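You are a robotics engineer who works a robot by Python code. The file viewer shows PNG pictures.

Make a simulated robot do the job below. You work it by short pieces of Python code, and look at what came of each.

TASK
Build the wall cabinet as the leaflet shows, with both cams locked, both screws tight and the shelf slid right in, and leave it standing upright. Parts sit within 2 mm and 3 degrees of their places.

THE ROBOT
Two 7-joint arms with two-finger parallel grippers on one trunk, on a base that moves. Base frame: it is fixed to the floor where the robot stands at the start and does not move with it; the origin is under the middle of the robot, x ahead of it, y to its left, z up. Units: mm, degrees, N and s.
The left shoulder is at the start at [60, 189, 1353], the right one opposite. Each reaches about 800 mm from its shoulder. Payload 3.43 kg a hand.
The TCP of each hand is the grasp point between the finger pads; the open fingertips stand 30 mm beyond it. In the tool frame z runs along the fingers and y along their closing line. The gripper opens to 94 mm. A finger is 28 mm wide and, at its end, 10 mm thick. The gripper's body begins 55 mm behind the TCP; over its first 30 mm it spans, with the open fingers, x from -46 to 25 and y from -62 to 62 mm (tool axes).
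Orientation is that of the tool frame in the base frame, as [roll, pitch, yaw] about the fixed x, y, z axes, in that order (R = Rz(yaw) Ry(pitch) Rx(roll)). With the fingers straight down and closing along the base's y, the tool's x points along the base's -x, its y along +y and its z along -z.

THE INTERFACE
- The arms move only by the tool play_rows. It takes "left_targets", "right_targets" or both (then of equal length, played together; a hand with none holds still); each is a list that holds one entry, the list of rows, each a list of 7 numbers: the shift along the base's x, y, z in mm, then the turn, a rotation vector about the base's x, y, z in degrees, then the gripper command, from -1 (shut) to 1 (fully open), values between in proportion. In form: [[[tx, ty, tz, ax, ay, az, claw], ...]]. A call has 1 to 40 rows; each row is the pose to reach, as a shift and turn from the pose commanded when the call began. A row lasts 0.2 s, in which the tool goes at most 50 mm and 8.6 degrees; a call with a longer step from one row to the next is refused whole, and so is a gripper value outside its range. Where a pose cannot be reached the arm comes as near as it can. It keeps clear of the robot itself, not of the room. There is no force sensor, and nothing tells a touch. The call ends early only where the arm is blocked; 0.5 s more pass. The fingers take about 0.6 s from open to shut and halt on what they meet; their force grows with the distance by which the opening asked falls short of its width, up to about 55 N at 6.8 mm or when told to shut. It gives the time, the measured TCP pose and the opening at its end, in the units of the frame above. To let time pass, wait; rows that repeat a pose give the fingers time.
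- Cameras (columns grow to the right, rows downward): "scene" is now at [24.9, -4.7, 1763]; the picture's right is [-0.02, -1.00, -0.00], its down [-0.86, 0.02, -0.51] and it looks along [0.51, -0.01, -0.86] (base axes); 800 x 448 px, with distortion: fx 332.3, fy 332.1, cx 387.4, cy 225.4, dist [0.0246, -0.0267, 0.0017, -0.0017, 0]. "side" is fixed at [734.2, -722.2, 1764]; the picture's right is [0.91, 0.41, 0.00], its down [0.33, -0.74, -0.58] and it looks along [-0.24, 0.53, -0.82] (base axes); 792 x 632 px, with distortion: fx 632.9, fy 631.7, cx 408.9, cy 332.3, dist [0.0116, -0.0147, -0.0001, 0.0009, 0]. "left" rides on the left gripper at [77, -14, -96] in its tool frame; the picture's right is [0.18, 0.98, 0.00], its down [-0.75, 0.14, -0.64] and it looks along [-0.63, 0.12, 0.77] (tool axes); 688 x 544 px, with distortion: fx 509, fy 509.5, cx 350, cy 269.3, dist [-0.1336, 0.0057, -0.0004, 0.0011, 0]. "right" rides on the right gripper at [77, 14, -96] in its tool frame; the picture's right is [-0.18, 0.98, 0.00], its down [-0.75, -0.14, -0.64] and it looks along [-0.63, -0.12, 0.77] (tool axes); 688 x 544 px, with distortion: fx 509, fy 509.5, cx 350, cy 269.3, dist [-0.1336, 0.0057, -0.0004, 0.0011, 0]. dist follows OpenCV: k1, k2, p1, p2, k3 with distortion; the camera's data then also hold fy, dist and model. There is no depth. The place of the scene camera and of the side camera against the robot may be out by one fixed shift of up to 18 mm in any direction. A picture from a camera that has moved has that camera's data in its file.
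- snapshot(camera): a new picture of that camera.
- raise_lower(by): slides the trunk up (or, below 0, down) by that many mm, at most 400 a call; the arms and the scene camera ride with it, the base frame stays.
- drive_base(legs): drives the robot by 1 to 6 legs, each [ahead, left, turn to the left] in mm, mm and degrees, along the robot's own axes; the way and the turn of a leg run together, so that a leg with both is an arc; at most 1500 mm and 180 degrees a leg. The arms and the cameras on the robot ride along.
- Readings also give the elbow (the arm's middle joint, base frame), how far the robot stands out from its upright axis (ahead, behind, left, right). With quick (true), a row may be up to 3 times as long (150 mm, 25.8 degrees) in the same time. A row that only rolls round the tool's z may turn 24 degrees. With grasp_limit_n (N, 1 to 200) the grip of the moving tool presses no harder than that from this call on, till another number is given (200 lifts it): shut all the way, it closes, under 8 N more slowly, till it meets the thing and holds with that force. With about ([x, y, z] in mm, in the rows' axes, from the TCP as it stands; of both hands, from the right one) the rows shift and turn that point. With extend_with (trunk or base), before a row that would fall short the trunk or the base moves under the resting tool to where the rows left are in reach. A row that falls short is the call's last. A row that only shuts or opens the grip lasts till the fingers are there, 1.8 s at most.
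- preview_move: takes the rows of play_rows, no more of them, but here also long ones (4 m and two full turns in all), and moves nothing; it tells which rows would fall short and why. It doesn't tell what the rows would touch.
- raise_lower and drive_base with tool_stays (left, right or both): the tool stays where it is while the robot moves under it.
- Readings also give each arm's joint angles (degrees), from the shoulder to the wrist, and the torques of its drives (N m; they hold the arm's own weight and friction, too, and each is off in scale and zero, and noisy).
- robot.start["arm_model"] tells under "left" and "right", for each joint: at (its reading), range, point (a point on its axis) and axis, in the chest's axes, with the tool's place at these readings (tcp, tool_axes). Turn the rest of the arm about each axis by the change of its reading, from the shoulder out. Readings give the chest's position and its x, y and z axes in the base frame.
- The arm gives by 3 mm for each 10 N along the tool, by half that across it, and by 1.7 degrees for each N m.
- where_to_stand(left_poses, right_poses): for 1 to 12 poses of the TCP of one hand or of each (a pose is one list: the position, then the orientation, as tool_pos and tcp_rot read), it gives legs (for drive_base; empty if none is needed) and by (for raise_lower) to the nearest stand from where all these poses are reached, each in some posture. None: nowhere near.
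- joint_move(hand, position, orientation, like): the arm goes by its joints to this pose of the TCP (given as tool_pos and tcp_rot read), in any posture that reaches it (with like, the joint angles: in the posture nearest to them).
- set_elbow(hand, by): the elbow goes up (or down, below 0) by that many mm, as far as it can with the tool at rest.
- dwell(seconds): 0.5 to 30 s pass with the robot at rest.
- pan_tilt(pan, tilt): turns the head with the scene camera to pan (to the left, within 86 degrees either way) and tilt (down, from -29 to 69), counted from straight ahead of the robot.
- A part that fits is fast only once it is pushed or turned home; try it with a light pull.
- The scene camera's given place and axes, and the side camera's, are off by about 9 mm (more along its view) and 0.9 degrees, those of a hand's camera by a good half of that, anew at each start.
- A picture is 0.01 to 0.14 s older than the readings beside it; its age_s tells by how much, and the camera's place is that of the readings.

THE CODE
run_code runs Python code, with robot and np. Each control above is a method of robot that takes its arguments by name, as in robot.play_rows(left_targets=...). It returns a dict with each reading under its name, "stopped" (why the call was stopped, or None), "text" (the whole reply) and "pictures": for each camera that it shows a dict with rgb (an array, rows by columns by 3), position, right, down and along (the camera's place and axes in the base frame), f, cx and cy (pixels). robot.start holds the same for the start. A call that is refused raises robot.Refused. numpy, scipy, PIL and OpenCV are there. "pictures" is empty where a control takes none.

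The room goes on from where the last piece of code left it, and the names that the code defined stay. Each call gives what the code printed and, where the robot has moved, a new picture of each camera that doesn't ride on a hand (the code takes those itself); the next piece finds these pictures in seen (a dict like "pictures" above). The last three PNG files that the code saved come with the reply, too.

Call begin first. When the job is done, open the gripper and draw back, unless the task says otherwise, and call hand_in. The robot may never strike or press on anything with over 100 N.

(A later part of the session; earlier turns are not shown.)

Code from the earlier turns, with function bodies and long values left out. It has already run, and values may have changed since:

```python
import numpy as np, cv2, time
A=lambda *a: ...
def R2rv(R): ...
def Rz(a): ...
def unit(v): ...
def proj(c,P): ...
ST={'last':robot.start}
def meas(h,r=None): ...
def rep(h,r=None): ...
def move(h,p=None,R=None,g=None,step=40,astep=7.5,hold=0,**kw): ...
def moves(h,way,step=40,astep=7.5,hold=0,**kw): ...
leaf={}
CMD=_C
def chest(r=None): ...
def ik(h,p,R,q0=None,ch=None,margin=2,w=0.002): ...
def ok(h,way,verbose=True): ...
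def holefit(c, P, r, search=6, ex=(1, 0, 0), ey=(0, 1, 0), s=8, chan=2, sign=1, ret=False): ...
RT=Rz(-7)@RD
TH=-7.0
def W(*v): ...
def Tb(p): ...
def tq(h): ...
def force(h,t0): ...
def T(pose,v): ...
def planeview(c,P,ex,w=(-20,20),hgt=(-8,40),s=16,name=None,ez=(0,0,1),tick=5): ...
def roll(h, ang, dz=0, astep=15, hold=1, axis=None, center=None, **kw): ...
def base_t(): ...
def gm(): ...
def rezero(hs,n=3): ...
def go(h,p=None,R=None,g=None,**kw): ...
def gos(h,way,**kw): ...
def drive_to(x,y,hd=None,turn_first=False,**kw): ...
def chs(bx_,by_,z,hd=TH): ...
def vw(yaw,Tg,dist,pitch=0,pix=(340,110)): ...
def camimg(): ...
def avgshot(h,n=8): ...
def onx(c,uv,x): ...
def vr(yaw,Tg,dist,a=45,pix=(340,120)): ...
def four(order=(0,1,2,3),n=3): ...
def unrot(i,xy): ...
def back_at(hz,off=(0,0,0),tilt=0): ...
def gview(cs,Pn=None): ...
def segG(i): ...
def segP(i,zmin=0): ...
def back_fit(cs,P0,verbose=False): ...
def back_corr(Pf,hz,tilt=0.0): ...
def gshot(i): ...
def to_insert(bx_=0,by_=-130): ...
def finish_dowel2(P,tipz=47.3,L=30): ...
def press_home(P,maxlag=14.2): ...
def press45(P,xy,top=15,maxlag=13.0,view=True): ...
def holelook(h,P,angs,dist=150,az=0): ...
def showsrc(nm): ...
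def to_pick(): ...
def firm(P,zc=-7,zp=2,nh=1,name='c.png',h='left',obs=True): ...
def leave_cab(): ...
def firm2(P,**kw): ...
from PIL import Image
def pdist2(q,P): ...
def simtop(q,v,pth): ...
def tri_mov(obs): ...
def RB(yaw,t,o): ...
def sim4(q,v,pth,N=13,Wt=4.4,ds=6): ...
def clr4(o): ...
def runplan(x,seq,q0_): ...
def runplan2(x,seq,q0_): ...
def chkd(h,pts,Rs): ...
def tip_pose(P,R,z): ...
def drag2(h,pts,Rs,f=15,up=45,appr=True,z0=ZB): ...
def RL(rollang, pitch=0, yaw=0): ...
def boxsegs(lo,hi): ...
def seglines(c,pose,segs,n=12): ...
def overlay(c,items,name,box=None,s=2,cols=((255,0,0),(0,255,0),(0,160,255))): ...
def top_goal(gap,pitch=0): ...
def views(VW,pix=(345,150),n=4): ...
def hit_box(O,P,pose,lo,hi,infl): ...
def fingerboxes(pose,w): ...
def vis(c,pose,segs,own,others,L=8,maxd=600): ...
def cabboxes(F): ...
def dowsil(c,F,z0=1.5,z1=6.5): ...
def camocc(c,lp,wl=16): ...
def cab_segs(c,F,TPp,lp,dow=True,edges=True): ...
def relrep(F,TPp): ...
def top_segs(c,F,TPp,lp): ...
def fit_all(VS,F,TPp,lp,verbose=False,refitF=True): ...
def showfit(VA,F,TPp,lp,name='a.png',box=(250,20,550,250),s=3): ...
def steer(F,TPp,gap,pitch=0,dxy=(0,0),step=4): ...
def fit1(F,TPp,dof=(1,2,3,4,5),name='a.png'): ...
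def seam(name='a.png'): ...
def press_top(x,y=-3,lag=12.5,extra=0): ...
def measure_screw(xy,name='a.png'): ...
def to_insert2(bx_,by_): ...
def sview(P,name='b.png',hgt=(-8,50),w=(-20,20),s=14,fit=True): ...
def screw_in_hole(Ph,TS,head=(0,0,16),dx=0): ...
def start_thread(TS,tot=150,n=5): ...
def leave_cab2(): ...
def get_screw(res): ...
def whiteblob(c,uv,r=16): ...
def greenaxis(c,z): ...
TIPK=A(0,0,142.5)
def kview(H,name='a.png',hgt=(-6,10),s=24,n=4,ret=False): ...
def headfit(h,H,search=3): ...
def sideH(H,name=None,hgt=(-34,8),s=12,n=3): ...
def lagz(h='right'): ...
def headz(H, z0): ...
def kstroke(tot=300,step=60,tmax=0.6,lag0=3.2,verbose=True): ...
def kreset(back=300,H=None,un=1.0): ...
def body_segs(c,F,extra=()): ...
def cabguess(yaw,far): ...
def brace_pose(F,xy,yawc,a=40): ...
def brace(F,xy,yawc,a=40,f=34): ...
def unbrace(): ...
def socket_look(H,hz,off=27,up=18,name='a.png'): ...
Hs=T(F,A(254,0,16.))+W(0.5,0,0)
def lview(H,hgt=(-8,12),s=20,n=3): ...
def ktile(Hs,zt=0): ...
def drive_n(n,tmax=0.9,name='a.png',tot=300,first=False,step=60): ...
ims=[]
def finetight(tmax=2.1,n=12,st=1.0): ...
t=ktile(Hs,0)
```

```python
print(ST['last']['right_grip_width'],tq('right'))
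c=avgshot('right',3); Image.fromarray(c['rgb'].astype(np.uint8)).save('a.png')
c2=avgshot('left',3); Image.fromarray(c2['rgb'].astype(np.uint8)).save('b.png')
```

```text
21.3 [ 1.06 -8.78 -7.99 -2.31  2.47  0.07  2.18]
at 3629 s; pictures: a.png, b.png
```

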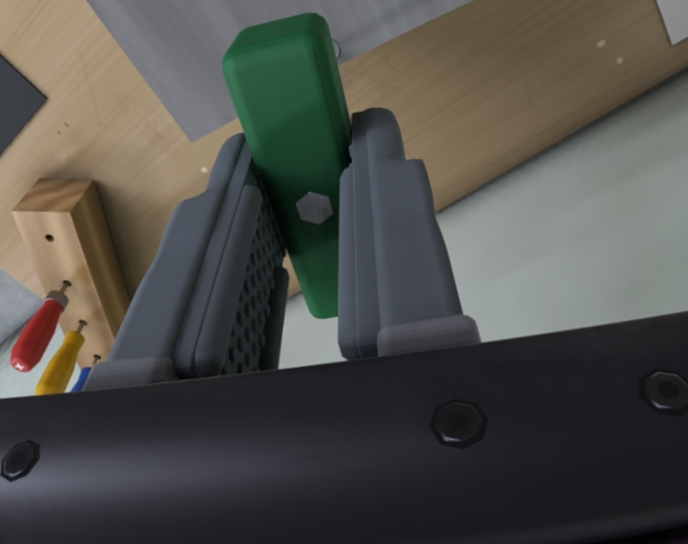

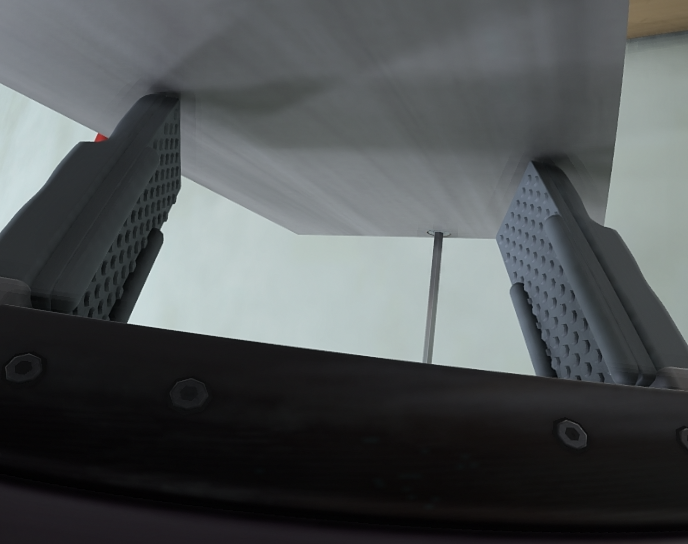

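```python
c_loaded=c
R0=meas('right')[1].copy(); c0=CMD['right'][1].copy()
for k_ in range(14):
    roll('right',-1.0,dz=0,hold=2,quiet=True); p,R=meas('right'); t7=tq('right')[6]
    print('cmd %.1f meas %.2f t7 %.2f w %.1f'%(R2rv(c0.T@CMD['right'][1])[2],R2rv(R0.T@R)[2],t7,ST['last']['right_grip_width']))
    if t7<0.15: break
c_un=avgshot('right',3)
Image.fromarray(np.hstack([c_loaded['rgb'][0:330,190:430],c_un['rgb'][0:330,190:430]]).astype(np.uint8)).resize((960,660)).save('a.png')
```

```text
cmd -1.0 meas -0.00 t7 1.94 w 21.3
cmd -2.0 meas -0.30 t7 1.72 w 21.3
cmd -3.0 meas -0.80 t7 1.17 w 21.3
cmd -4.0 meas -0.90 t7 0.80 w 21.2
cmd -5.0 meas -1.30 t7 0.55 w 21.2
cmd -6.0 meas -1.80 t7 0.17 w 20.9
cmd -7.0 meas -2.20 t7 -0.04 w 20.9
at 3634 s; pictures: scene, side, a.png
```

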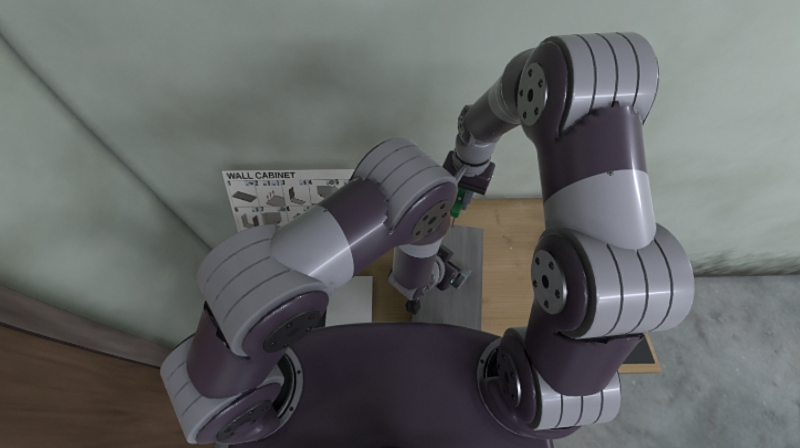

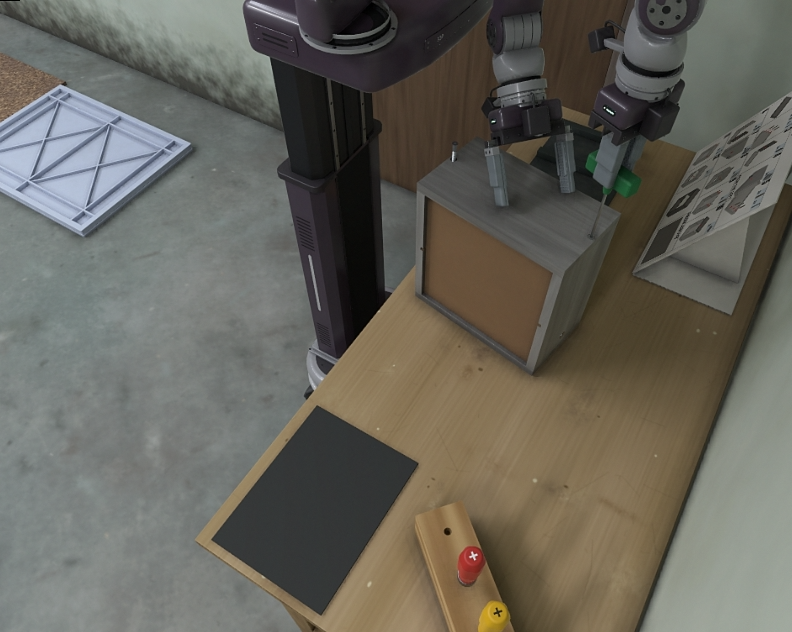

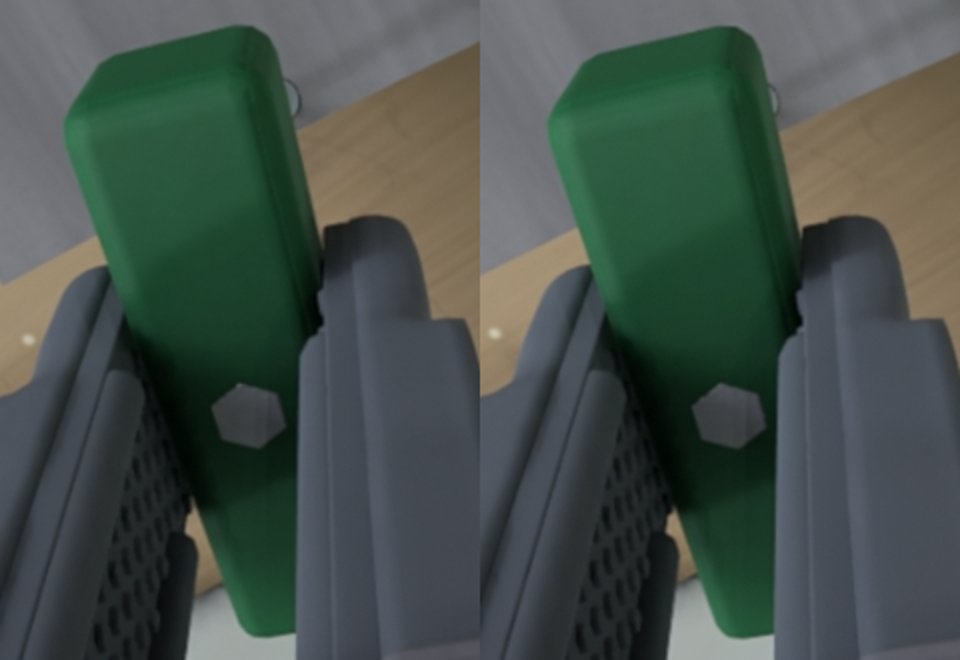

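```python
pb,Rb=ST['brace']; fw=unit([Rb[0,2],Rb[1,2],0])
move('left',CMD['left'][0]+A(0,0,-2)+fw*0.56,Rb,step=1,hold=1,quiet=True); print(Tb(lagz('left')).round(1))
roll('right',5,dz=0,hold=2,quiet=True); print(tq('right')[6])
finetight(2.65,n=14,st=1.5); print(ST['last']['right_grip_width'],lagz().round(1))
t=ktile(Hs,0); Image.fromarray(t).save('a.png')
```

```text
[-1.2  1.3  9.5]
1.65
cmd 1.5 meas 0.90 t7 2.02 left e [-1.3  1.3  9.5] lt7 0.12
cmd 3.0 meas 2.00 t7 2.16 left e [-1.2  1.3  9.5] lt7 0.15
cmd 4.5 meas 3.40 t7 2.37 left e [-1.2  1.4  9.5] lt7 0.14
cmd 6.0 meas 5.20 t7 2.17 left e [-1.2  0.6  9.3] lt7 0.18
cmd 7.5 meas 6.20 t7 2.01 left e [-1.1  0.6  9.3] lt7 0.16
cmd 9.0 meas 8.10 t7 2.15 left e [-1.1  0.5  9.4] lt7 0.18
cmd 10.5 meas 9.70 t7 2.12 left e [-1.   1.1  9.9] lt7 0.21
cmd 12.0 meas 10.90 t7 2.23 left e [-1.   1.   9.9] lt7 0.22
cmd 13.5 meas 12.30 t7 2.43 left e [-0.9  1.   9.9] lt7 0.16
cmd 15.0 meas 13.90 t7 2.31 left e [-0.3  0.6  9.7] lt7 0.18
cmd 16.5 meas 15.00 t7 2.41 left e [-0.3  0.5  9.7] lt7 0.27
cmd 18.0 meas 17.00 t7 2.22 left e [-0.3  0.4  9.8] lt7 0.24
cmd 19.5 meas 18.40 t7 2.48 left e [-0.3 -0.5  9.6] lt7 0.23
cmd 21.0 meas 20.10 t7 2.20 left e [-0.2 -0.6  9.6] lt7 0.21
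23.6 [-0.4 -0.5  1.4]
at 3646 s; pictures: scene, side, a.png
```

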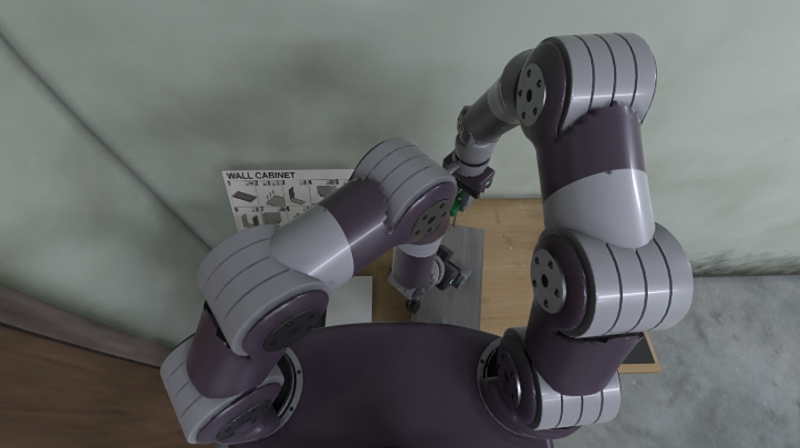

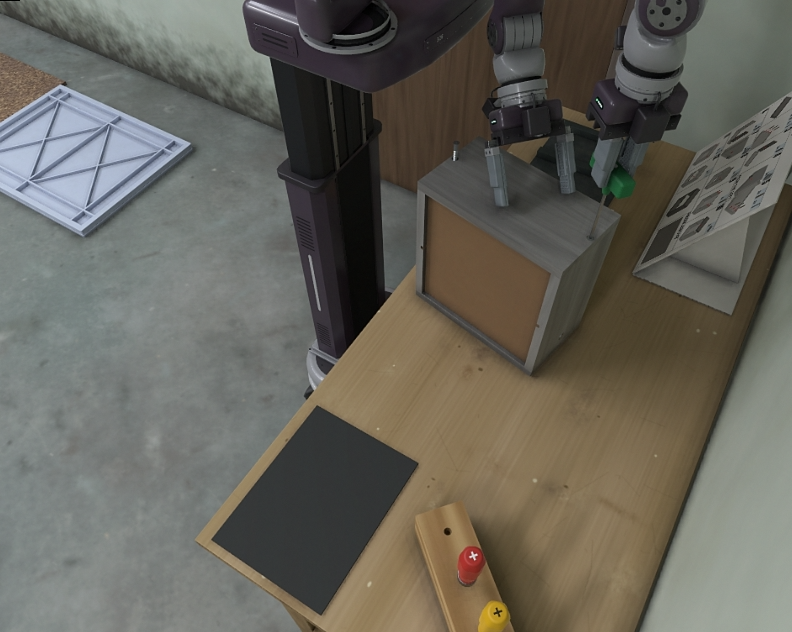

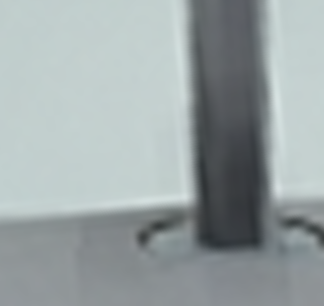

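```python
c_loaded=avgshot('right',3)
R0=meas('right')[1].copy(); c0=CMD['right'][1].copy()
for k_ in range(20):
    roll('right',-1.5,dz=0,hold=2,quiet=True); p,R=meas('right'); t7=tq('right')[6]
    print('cmd %.1f meas %.2f t7 %.2f w %.1f'%(R2rv(c0.T@CMD['right'][1])[2],R2rv(R0.T@R)[2],t7,ST['last']['right_grip_width']))
    if t7<0.15: break
c_un2=avgshot('right',3)
Image.fromarray(np.hstack([c_un['rgb'][0:330,190:430],c_loaded['rgb'][0:330,190:430],c_un2['rgb'][0:330,190:430]]).astype(np.uint8)).resize((1440,660)).save('a.png')
```

```text
cmd -1.5 meas -0.30 t7 1.79 w 23.3
cmd -3.0 meas -0.80 t7 1.16 w 23.3
cmd -4.5 meas -4.00 t7 2.10 w 21.2
cmd -6.0 meas -4.30 t7 1.34 w 21.3
cmd -7.5 meas -4.50 t7 0.79 w 21.2
cmd -9.0 meas -4.80 t7 0.24 w 21.1
cmd -10.5 meas -5.90 t7 -0.02 w 21.1
at 3651 s; pictures: scene, side, a.png
```

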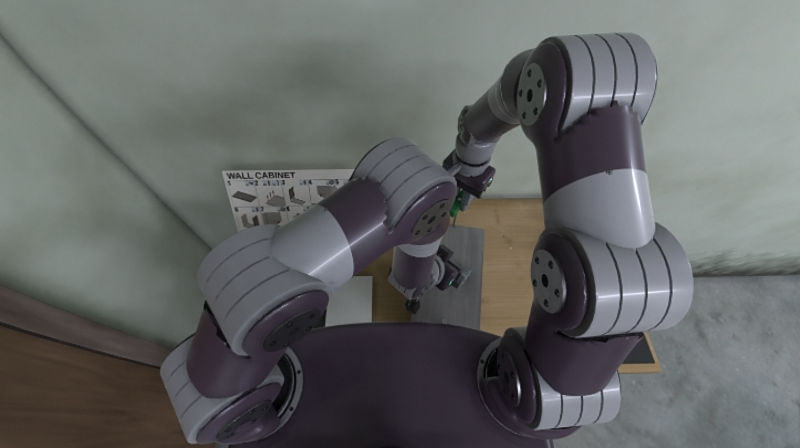

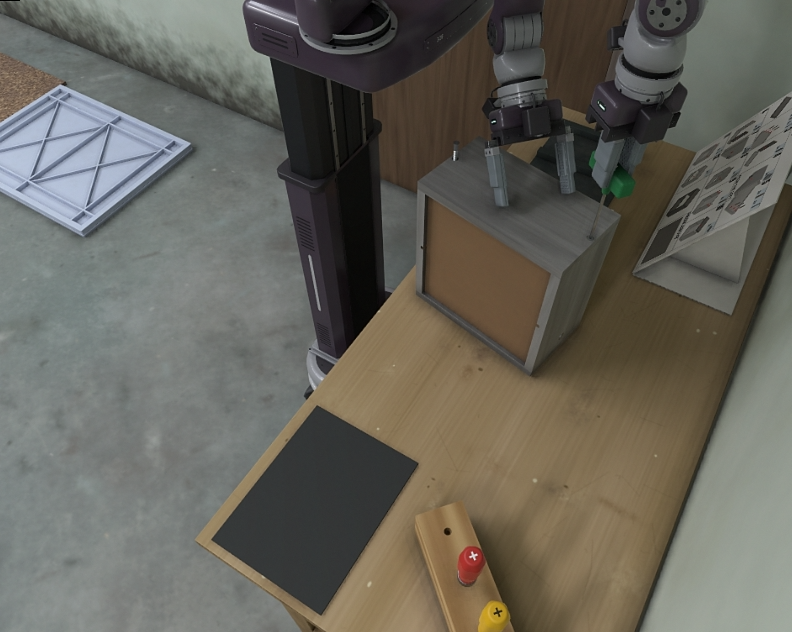

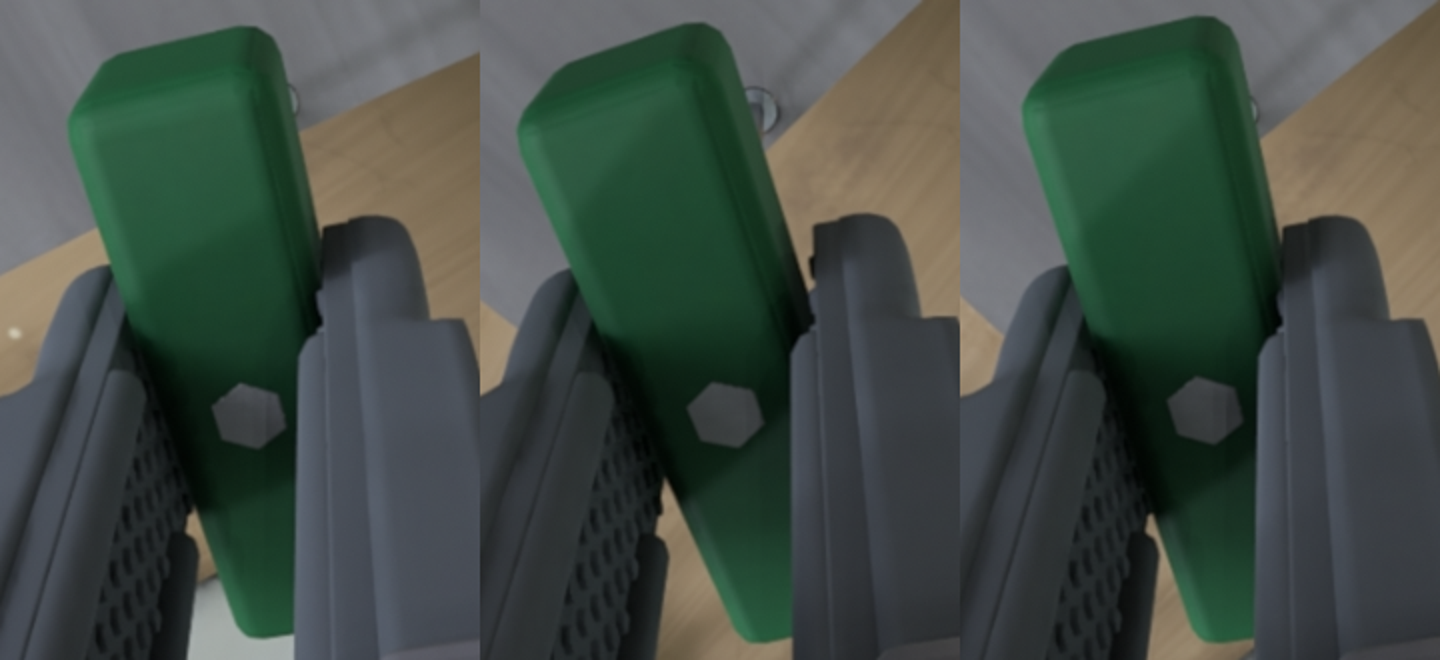

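```python
p,R=meas('right'); thk=R2rv(R@RT.T)[2]-TH; print('key table angle',thk, thk%60, Tb(p).round(1))
t0=tq('right')
for dz in (2,2,2,2,4):
    move('right',CMD['right'][0]+A(0,0,dz),step=2,hold=1,quiet=True); print(lagz().round(1),force('right',t0).round(0))
Hf=A(p[0],p[1],Hs[2]); print(Tb(Hs),Tb(Hf))
R=CMD['right'][1]
move('right',A(Hf[0],Hf[1],Hf[2]+18+TIPK[2])-R[:,1]*27,R,step=12,hold=4,quiet=True); c=avgshot('right',6)
Image.fromarray(c['rgb'].astype(np.uint8)).save('b.png')
f=holefit(c,Hf,5.4,search=5); print(Tb(f['P']),f['r'],f['rms'])
Image.fromarray(planeview(c,f['P'],W(0,-1,0),(-9,9),(-9,9),30,None,ez=W(1,0,0))).save('a.png')
```

```text
key table angle -32.700791152185616 27.299208847814384 [ 709.7   56.6 1236.4]
[-0.8 -1.  -0.2] [ 1. -0. -5.]
[ 0.1 -0.6 -0.7] [-0.  1. -5.]
[-0.1 -0.2 -0.7] [ 3.  4. -6.]
[1.3 0.5 0.1] [ 2.  3. -5.]
[1.  0.2 1.2] [ 2.  3. -3.]
[ 710.85   57.43 1100.3 ] [ 709.69   56.61 1100.3 ]
[ 706.86   52.14 1100.3 ] 4.877468314638818 0.7706130837541912
at 3655 s; pictures: scene, side, b.png, a.png
```

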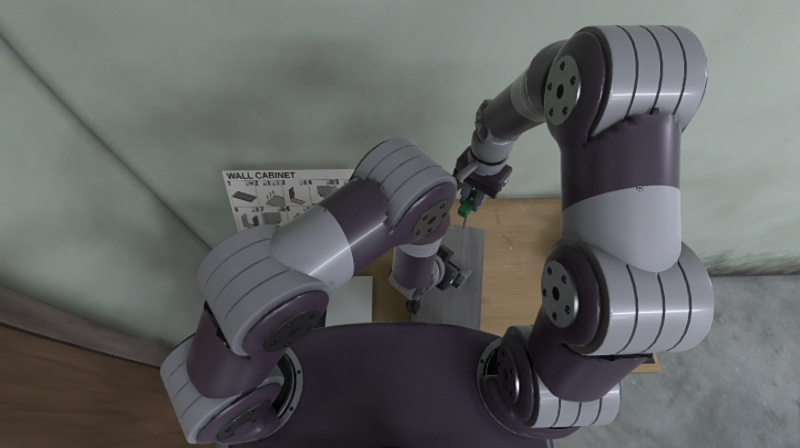

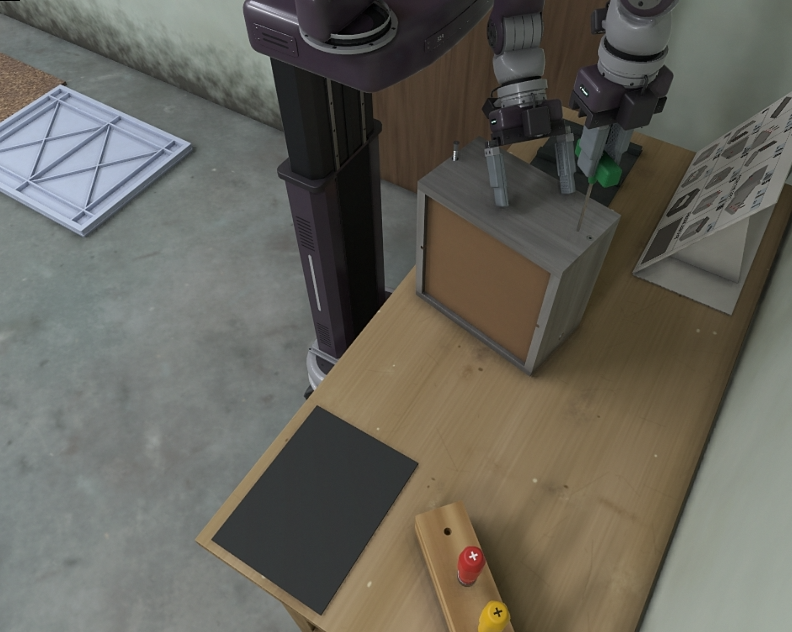

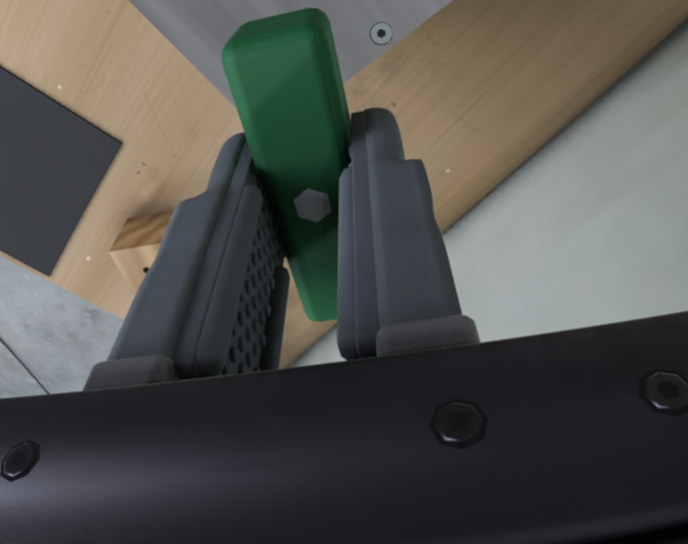

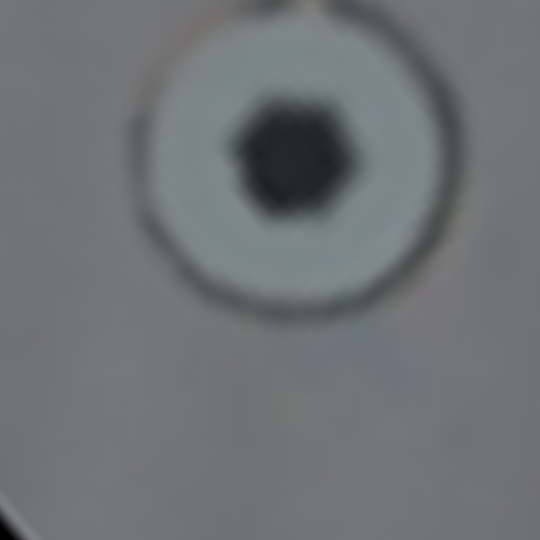

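```python
c=avgshot('left',8)
d=unit([*(Hs-c['position'])[:2],0]); ex=A(d[1],-d[0],0); print(np.linalg.norm(Hs-c['position']),np.degrees(np.arcsin((c['position'][2]-Hs[2])/np.linalg.norm(Hs-c['position']))))
u=proj(c,Hs); print(u)
u=np.round(np.asarray(u).ravel()).astype(int)
im=c['rgb'][u[1]-14:u[1]+16,u[0]-22:u[0]+38].astype(np.uint8)
Image.fromarray(im).resize((60*16,30*16),Image.BICUBIC).save('a.png')
```

```text
233.73689410190005 12.99332001674305
[443.54 241.54]
at 3655 s; pictures: a.png
```

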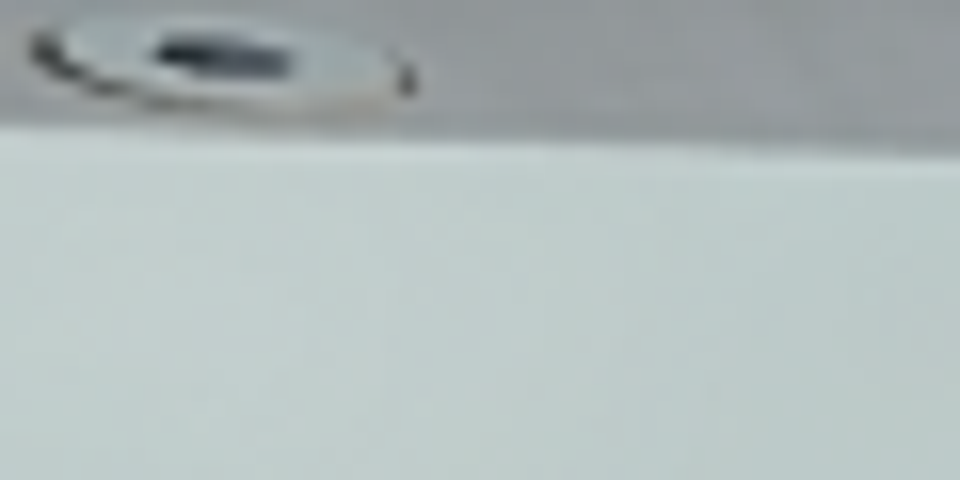

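```python
unbrace()
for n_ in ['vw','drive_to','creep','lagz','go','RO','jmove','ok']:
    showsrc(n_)
p,R,g=CMD['right']
print(ok('right',A(p[0],p[1],1300),R))
rep()
```

```text
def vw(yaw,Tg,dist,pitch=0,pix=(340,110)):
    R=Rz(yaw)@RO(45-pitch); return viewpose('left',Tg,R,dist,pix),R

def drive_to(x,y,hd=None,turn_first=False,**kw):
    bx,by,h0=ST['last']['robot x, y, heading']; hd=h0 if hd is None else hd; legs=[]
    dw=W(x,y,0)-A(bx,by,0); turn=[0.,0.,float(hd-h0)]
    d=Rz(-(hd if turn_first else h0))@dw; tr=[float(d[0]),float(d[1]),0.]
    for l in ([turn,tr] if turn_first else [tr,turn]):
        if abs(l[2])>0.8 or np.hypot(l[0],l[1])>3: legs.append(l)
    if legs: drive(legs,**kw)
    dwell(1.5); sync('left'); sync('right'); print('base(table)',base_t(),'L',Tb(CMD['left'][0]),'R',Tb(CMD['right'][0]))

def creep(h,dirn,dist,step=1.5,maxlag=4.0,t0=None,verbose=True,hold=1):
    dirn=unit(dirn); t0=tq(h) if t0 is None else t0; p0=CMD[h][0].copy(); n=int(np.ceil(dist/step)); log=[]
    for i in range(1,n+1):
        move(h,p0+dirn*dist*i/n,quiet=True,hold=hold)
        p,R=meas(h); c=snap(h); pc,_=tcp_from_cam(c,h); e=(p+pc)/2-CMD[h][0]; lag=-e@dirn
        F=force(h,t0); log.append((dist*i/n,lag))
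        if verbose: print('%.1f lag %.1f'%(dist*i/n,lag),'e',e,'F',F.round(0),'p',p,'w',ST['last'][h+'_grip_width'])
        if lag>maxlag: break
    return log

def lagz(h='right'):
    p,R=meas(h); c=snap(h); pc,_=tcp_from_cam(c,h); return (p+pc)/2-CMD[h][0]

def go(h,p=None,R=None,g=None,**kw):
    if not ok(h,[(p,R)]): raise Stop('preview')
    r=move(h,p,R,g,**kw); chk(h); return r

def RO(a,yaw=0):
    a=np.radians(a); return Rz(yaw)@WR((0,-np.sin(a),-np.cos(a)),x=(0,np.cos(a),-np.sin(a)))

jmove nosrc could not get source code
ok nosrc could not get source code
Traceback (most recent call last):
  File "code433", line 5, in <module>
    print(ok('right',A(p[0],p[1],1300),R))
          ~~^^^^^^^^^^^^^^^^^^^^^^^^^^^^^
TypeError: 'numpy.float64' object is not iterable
at 3659 s; pictures: scene, side
```

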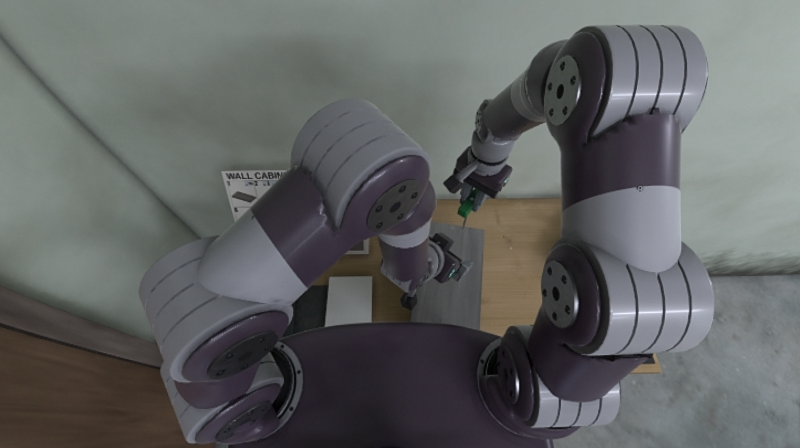

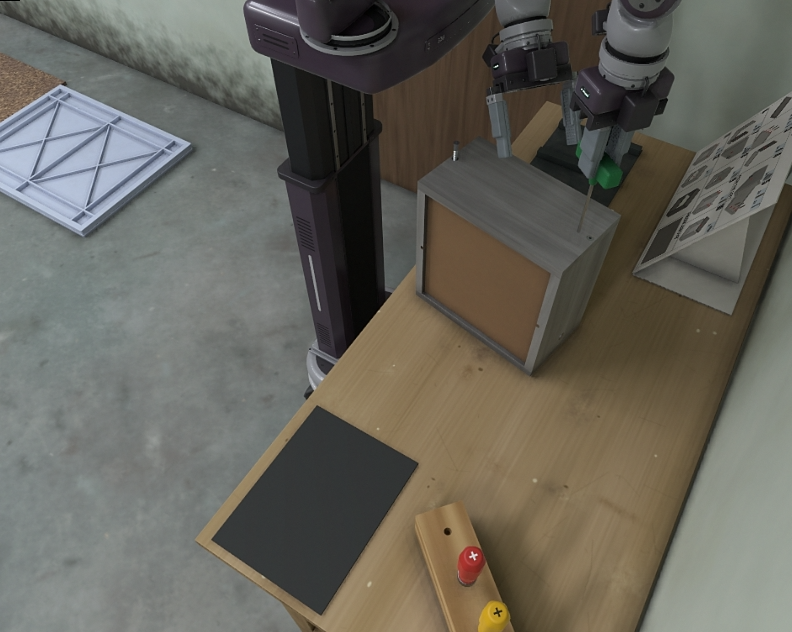

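```python
import inspect
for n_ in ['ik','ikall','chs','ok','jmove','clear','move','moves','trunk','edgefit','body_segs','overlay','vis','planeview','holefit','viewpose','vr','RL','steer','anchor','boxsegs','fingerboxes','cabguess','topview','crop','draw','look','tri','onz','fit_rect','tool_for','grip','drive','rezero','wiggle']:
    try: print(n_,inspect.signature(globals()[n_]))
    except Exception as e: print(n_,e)
p,R,g=CMD['right']
print(ok('right',[(A(p[0],p[1],1300),R)]))
rep(); print(base_t())
```

```text
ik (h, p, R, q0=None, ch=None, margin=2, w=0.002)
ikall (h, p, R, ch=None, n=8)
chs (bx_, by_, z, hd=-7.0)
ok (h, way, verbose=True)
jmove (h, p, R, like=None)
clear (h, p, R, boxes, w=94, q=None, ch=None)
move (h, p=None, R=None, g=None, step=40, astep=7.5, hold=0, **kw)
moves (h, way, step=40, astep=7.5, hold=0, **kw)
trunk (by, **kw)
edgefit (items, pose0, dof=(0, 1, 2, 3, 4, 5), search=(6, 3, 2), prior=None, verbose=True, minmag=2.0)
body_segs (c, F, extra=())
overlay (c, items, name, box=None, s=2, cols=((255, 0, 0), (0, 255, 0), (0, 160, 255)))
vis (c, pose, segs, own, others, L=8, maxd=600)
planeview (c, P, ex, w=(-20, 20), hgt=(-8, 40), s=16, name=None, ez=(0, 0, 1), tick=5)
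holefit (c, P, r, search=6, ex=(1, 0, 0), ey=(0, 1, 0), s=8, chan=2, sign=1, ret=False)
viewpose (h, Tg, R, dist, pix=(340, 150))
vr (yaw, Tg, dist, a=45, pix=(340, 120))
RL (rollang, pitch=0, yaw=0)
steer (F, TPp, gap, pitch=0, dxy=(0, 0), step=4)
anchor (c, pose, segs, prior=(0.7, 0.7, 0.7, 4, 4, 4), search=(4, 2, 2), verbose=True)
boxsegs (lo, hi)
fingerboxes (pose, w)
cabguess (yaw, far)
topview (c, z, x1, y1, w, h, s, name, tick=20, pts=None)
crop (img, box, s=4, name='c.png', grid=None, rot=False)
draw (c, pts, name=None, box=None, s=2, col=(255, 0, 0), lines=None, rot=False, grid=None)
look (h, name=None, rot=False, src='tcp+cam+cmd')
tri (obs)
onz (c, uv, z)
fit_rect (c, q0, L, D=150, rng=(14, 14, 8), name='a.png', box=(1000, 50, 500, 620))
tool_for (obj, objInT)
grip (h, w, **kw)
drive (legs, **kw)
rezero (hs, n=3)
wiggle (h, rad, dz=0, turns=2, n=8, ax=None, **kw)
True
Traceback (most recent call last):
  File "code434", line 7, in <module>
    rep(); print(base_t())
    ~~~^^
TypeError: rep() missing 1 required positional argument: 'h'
at 3659 s; pictures: scene, side
```

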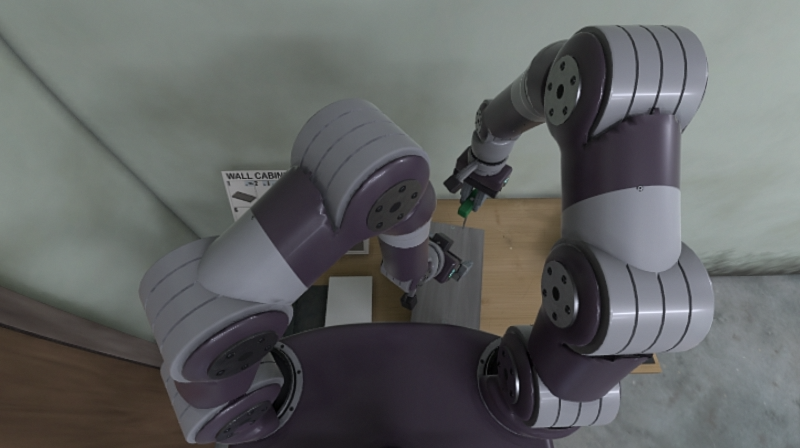

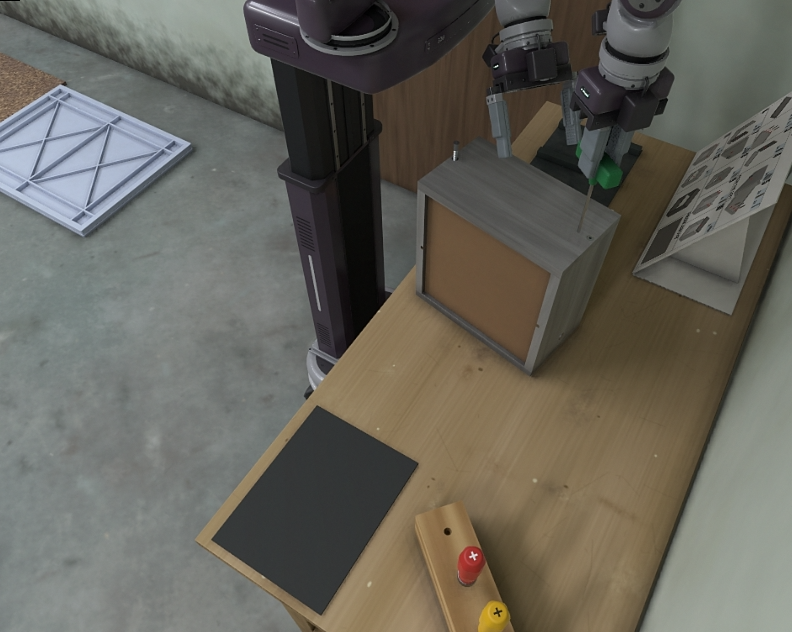

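```python
print(base_t(),chest() if callable(chest) else chest)
Fg=(W(461,104.5,1084.3),Rz(TH-11.3)); Hn=T(Fg,A(0,0,16.))
for bx_,by_ in [(20,264),(40,230),(40,200)]:
    ch=chs(bx_,by_,1415)
    print('base',bx_,by_)
    print(' R',[ (np.round(q).astype(int).tolist()) for q in [ik('right',Hn+A(0,0,142),Rz(0)@RT,q0=[-4,21,28,95,0,35,0],ch=ch)[0]]], ik('right',Hn+A(0,0,200),RT,q0=[-4,21,28,95,0,35,0],ch=ch)[1:])
    for xy,yc in [((125,8),0),((125,8),-20),((125,8),20),((140,8),-30)]:
        pb,Rb=brace_pose(Fg,xy,yc,40); r_=ik('left',pb,Rb,q0=[-30,40,20,100,-50,-42,20],ch=ch); print('  brace',xy,yc,np.round(r_[0]).astype(int),r_[1:])
    pv,Rv=vw(0,Hn+A(0,0,20),240); r_=ik('left',pv,Rv,q0=[-15,50,11,94,-95,-40,40],ch=ch); print('  view',Tb(pv).round(0),np.round(r_[0]).astype(int),r_[1:])
```

```text
(array([268.81, 215.77]), -6.9) (array([ 292.5,  183.6, 1419.5]), array([[ 0.99,  0.12,  0.  ],
       [-0.12,  0.99, -0.  ],
       [-0.  ,  0.  ,  1.  ]]))
base 20 264
 R [[-4, 20, 28, 95, 0, 36, 4]] (1.9568839336566585e-05,)
  brace (125, 8) 0 [ -23  102  -12   20 -137  -67   86] (1.4861749070232848,)
  brace (125, 8) -20 [ -23  102  -12   20 -139  -72   72] (32.33567396243587,)
  brace (125, 8) 20 [ -25   78   -2   57 -120  -38   77] (0.0006238589589061364,)
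  brace (140, 8) -30 [ -23  101  -12   20 -141  -72   65] (56.64272904968904,)
  view [ 462.  210. 1193.] [-15  46  14 100 -97 -43  30] (3.344716487295928e-05,)
base 40 230
 R [[-9, 18, 29, 99, 0, 34, 9]] (3.0315349578006547e-05,)
  brace (125, 8) 0 [ -21   82   -2   50 -130  -55   68] (0.0005758883335448136,)
  brace (125, 8) -20 [ -21  102  -12   20 -140  -78   70] (12.445960890771099,)
  brace (125, 8) 20 [ -23   71    2   69 -111  -36   63] (0.0004809763823715747,)
  brace (140, 8) -30 [ -21  101  -12   20 -142  -79   63] (36.64666531479546,)
  view [ 462.  210. 1193.] [-10  42  17 105 -97 -44  24] (6.342038810418412e-05,)
base 40 200
 R [[-14, 19, 29, 98, 0, 35, 14]] (4.455998363226957e-05,)
  brace (125, 8) 0 [ -18   79   -1   54 -129  -55   63] (0.0004911059503005282,)
  brace (125, 8) -20 [ -18  102  -12   20 -141  -82   68] (6.090913530484128,)
  brace (125, 8) 20 [ -19   69    4   72 -109  -37   58] (0.00043033895613157723,)
  brace (140, 8) -30 [ -19  101  -12   20 -143  -82   61] (30.149375651082885,)
  view [ 462.  210. 1193.] [  -6   42   17  106 -100  -46   23] (5.989797227220004e-05,)
at 3659 s; pictures: none, as the robot has not moved
```

```python
p,R,g=CMD['right']; go('right',A(p[0],p[1],1302),R,quiet=True)
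p,R,g=CMD['left']; go('left',p+W(0,130,50),R,quiet=True)
drive_to(40,230); CMD['right'][2]=-1
print(ST['last']['left_joint angles'],ST['last']['right_joint angles'],ST['last']['chest position'],ST['last']['right_grip_width'])
pv,Rv=vw(0,Hn+A(0,0,20),240)
print(ok('left',[(pv+W(0,50,50),Rv),(pv,Rv)]))
```

```text
base [70.2, 228.4, -7.2] chest [67.0, 226.7, 1419.5] None []
base(table) (array([ 42.04, 235.28]), -7.2) L [ 360.03  245.81 1253.4 ] R [ 463.56   51.68 1301.6 ]
[-28.6, 1.4, 38.1, 137.1, -14.7, -36.7, 1.5] [-1.3, 13.0, 22.5, 102.2, 0.0, 42.3, 40.9] [69.5, 226.8, 1419.7] 21.0
True
at 3666 s; pictures: scene, side
```

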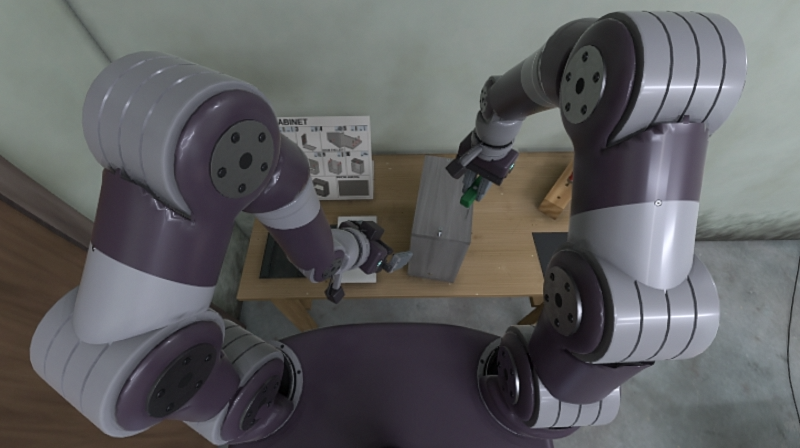

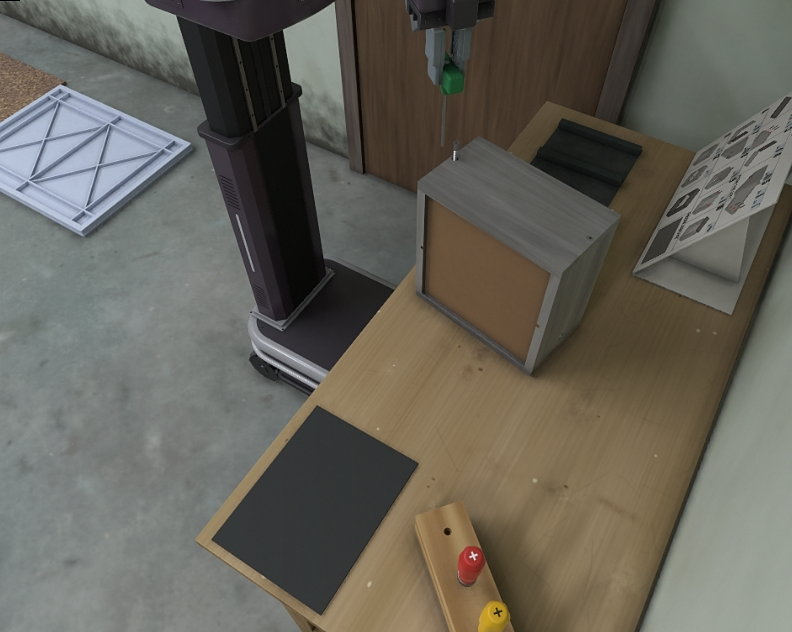

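```python
gos('left',[(pv+W(0,50,50),Rv),(pv,Rv)],quiet=True); print(ST['last']['left_joint angles'])
th=R2rv(CMD['right'][1]@RT.T)[2]-TH; print(th)
roll('right',-(155-th),astep=20,hold=2,quiet=True); print(R2rv(CMD['right'][1]@RT.T)[2]-TH,ST['last']['right_joint angles'])
R=CMD['right'][1]; hz=30
move('right',A(Hn[0],Hn[1],Hn[2]+hz+22+TIPK[2])-R[:,1]*27,R,step=12,hold=4,quiet=True); c=avgshot('right',6)
Image.fromarray(c['rgb'].astype(np.uint8)).save('b.png')
Image.fromarray(planeview(c,Hn+A(0,0,hz),W(0,-1,0),(-15,15),(-15,15),20,None,ez=W(1,0,0))).save('a.png')
c2=avgshot('left',4); Image.fromarray(c2['rgb'].astype(np.uint8)[::-1,::-1]).save('c.png')
```

```text
[-10.4, 41.3, 17.6, 105.4, -95.2, -44.5, 22.1]
-32.800000000000026
155.0 [-1.3, 12.4, 23.0, 101.7, -0.1, 43.1, -146.7]
at 3674 s; pictures: scene, side, b.png, a.png, c.png
```

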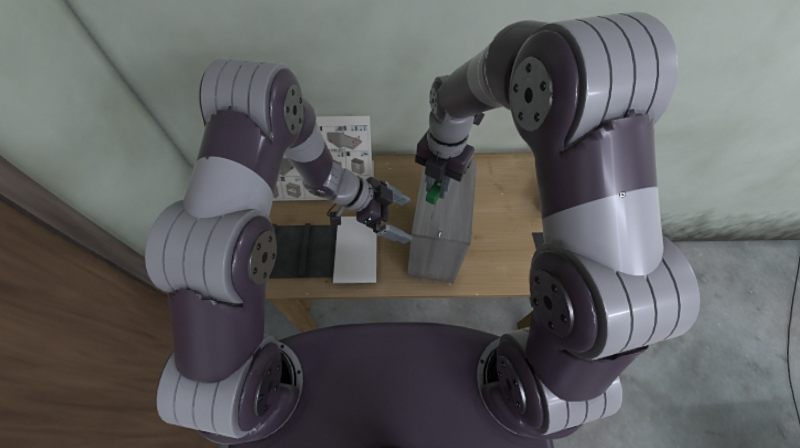

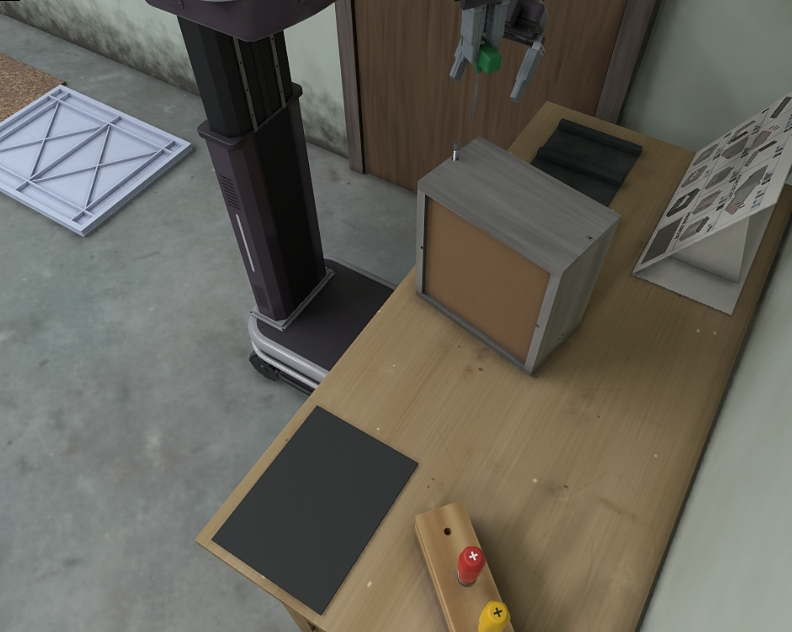

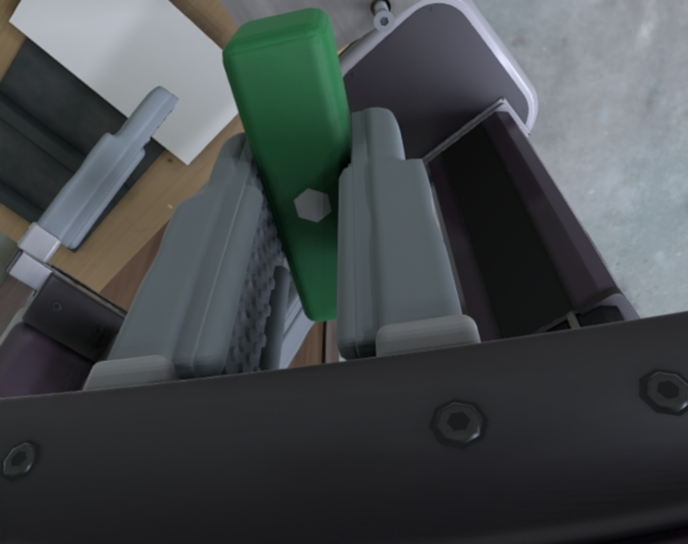

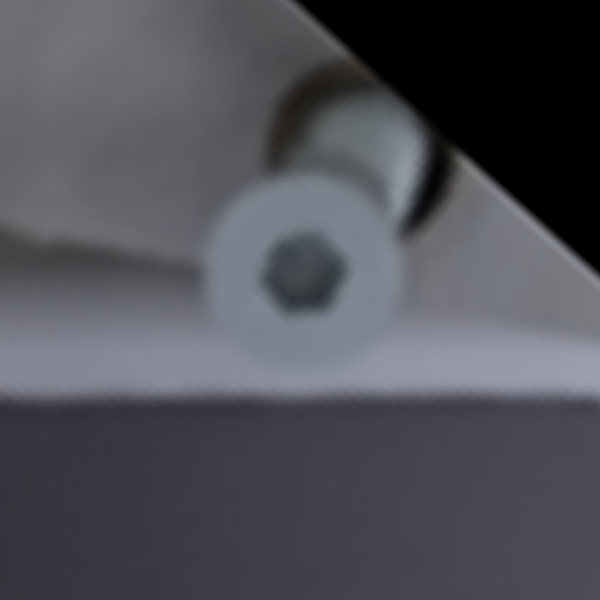

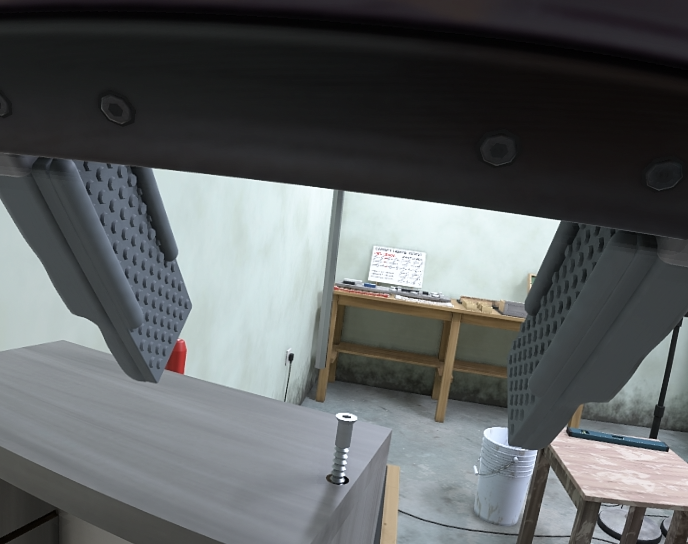

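```python
f=holefit(c,Hn+A(0,0,hz),2.15,search=4); print(Tb(f['P']).round(2),f['r'],f['rms'],Tb(c['pose'][0]-CMD['right'][0]))
Hh=f['P'].copy(); R=Rz(TH+157)@RT
moves('right',[(A(Hh[0],Hh[1],Hh[2]+20+TIPK[2]),R),(A(Hh[0],Hh[1],Hh[2]+3+TIPK[2]),R)],step=8,hold=4,quiet=True); print(Tb(lagz()).round(1))
t,ex=lview(Hh,hgt=(-34,14),s=14,n=5); Image.fromarray(t).save('a.png'); print(Tb(ex))
```

```text
[ 462.35  104.33 1130.3 ] 1.9809590555295908 0.06070184389073433 [ 0.8  -1.53  1.91]
[ 1.4 -2.   3.1]
[-1.   -0.06  0.  ]
at 3676 s; pictures: scene, side, a.png
```

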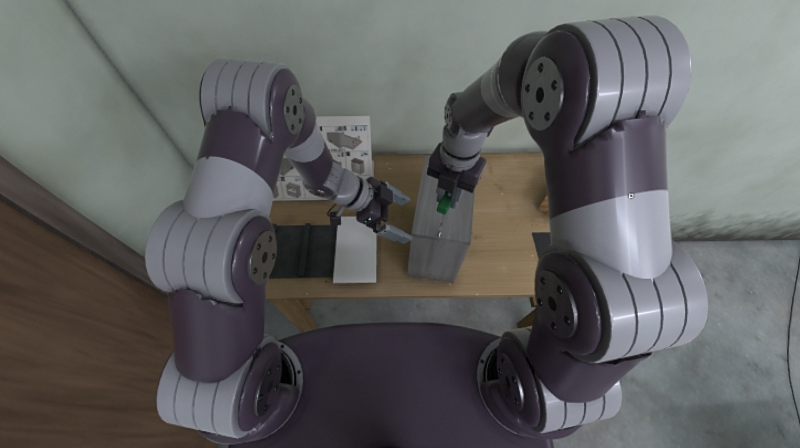

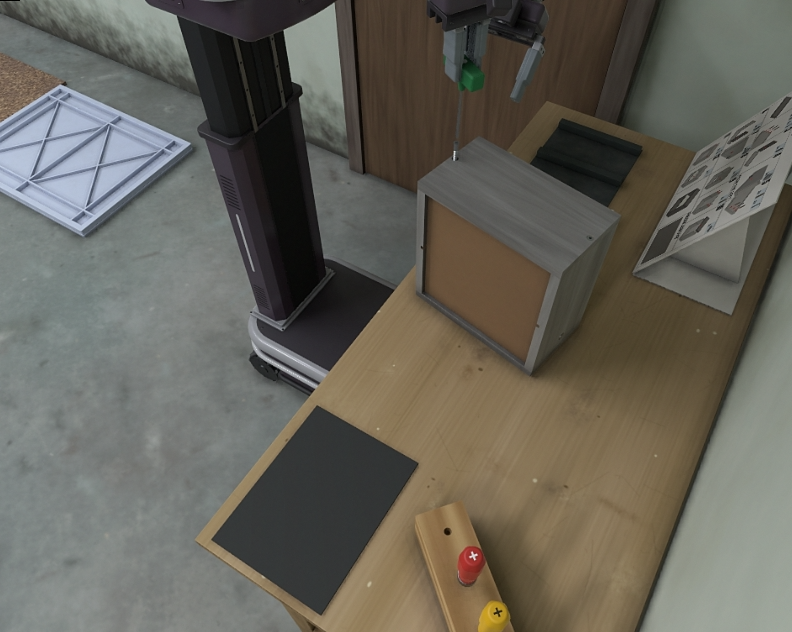

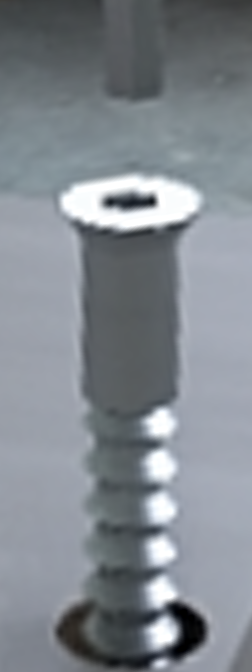

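```python
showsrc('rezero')
rezero(['right']); CMD['right'][2]=-1
move('right',A(Hh[0],Hh[1],Hh[2]+4+TIPK[2]),Rz(TH+157)@RT,step=4,hold=4,quiet=True)
tl=[]
for k_ in range(4):
    if k_: roll('right',90,astep=20,hold=4,quiet=True)
    t,ex=lview(Hh,hgt=(-5,12),s=20,n=4); tl.append(t); print(round(R2rv(CMD['right'][1]@RT.T)[2]-TH),Tb(lagz()).round(1))
roll('right',-270,astep=22,hold=4,quiet=True)
Image.fromarray(np.hstack(tl)).save('a.png')
```

```text
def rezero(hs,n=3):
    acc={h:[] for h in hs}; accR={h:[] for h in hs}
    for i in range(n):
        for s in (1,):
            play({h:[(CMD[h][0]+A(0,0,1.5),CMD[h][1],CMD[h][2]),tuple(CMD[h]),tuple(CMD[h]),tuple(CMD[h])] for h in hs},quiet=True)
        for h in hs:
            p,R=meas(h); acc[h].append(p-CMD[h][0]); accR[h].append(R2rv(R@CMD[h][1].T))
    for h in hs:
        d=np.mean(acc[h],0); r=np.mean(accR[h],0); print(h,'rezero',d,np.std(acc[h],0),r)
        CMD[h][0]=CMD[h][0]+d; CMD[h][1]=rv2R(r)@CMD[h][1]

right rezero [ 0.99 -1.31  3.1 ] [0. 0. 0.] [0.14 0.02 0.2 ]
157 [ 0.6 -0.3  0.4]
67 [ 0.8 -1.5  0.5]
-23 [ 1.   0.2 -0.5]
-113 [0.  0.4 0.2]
at 3690 s; pictures: scene, side, a.png
```

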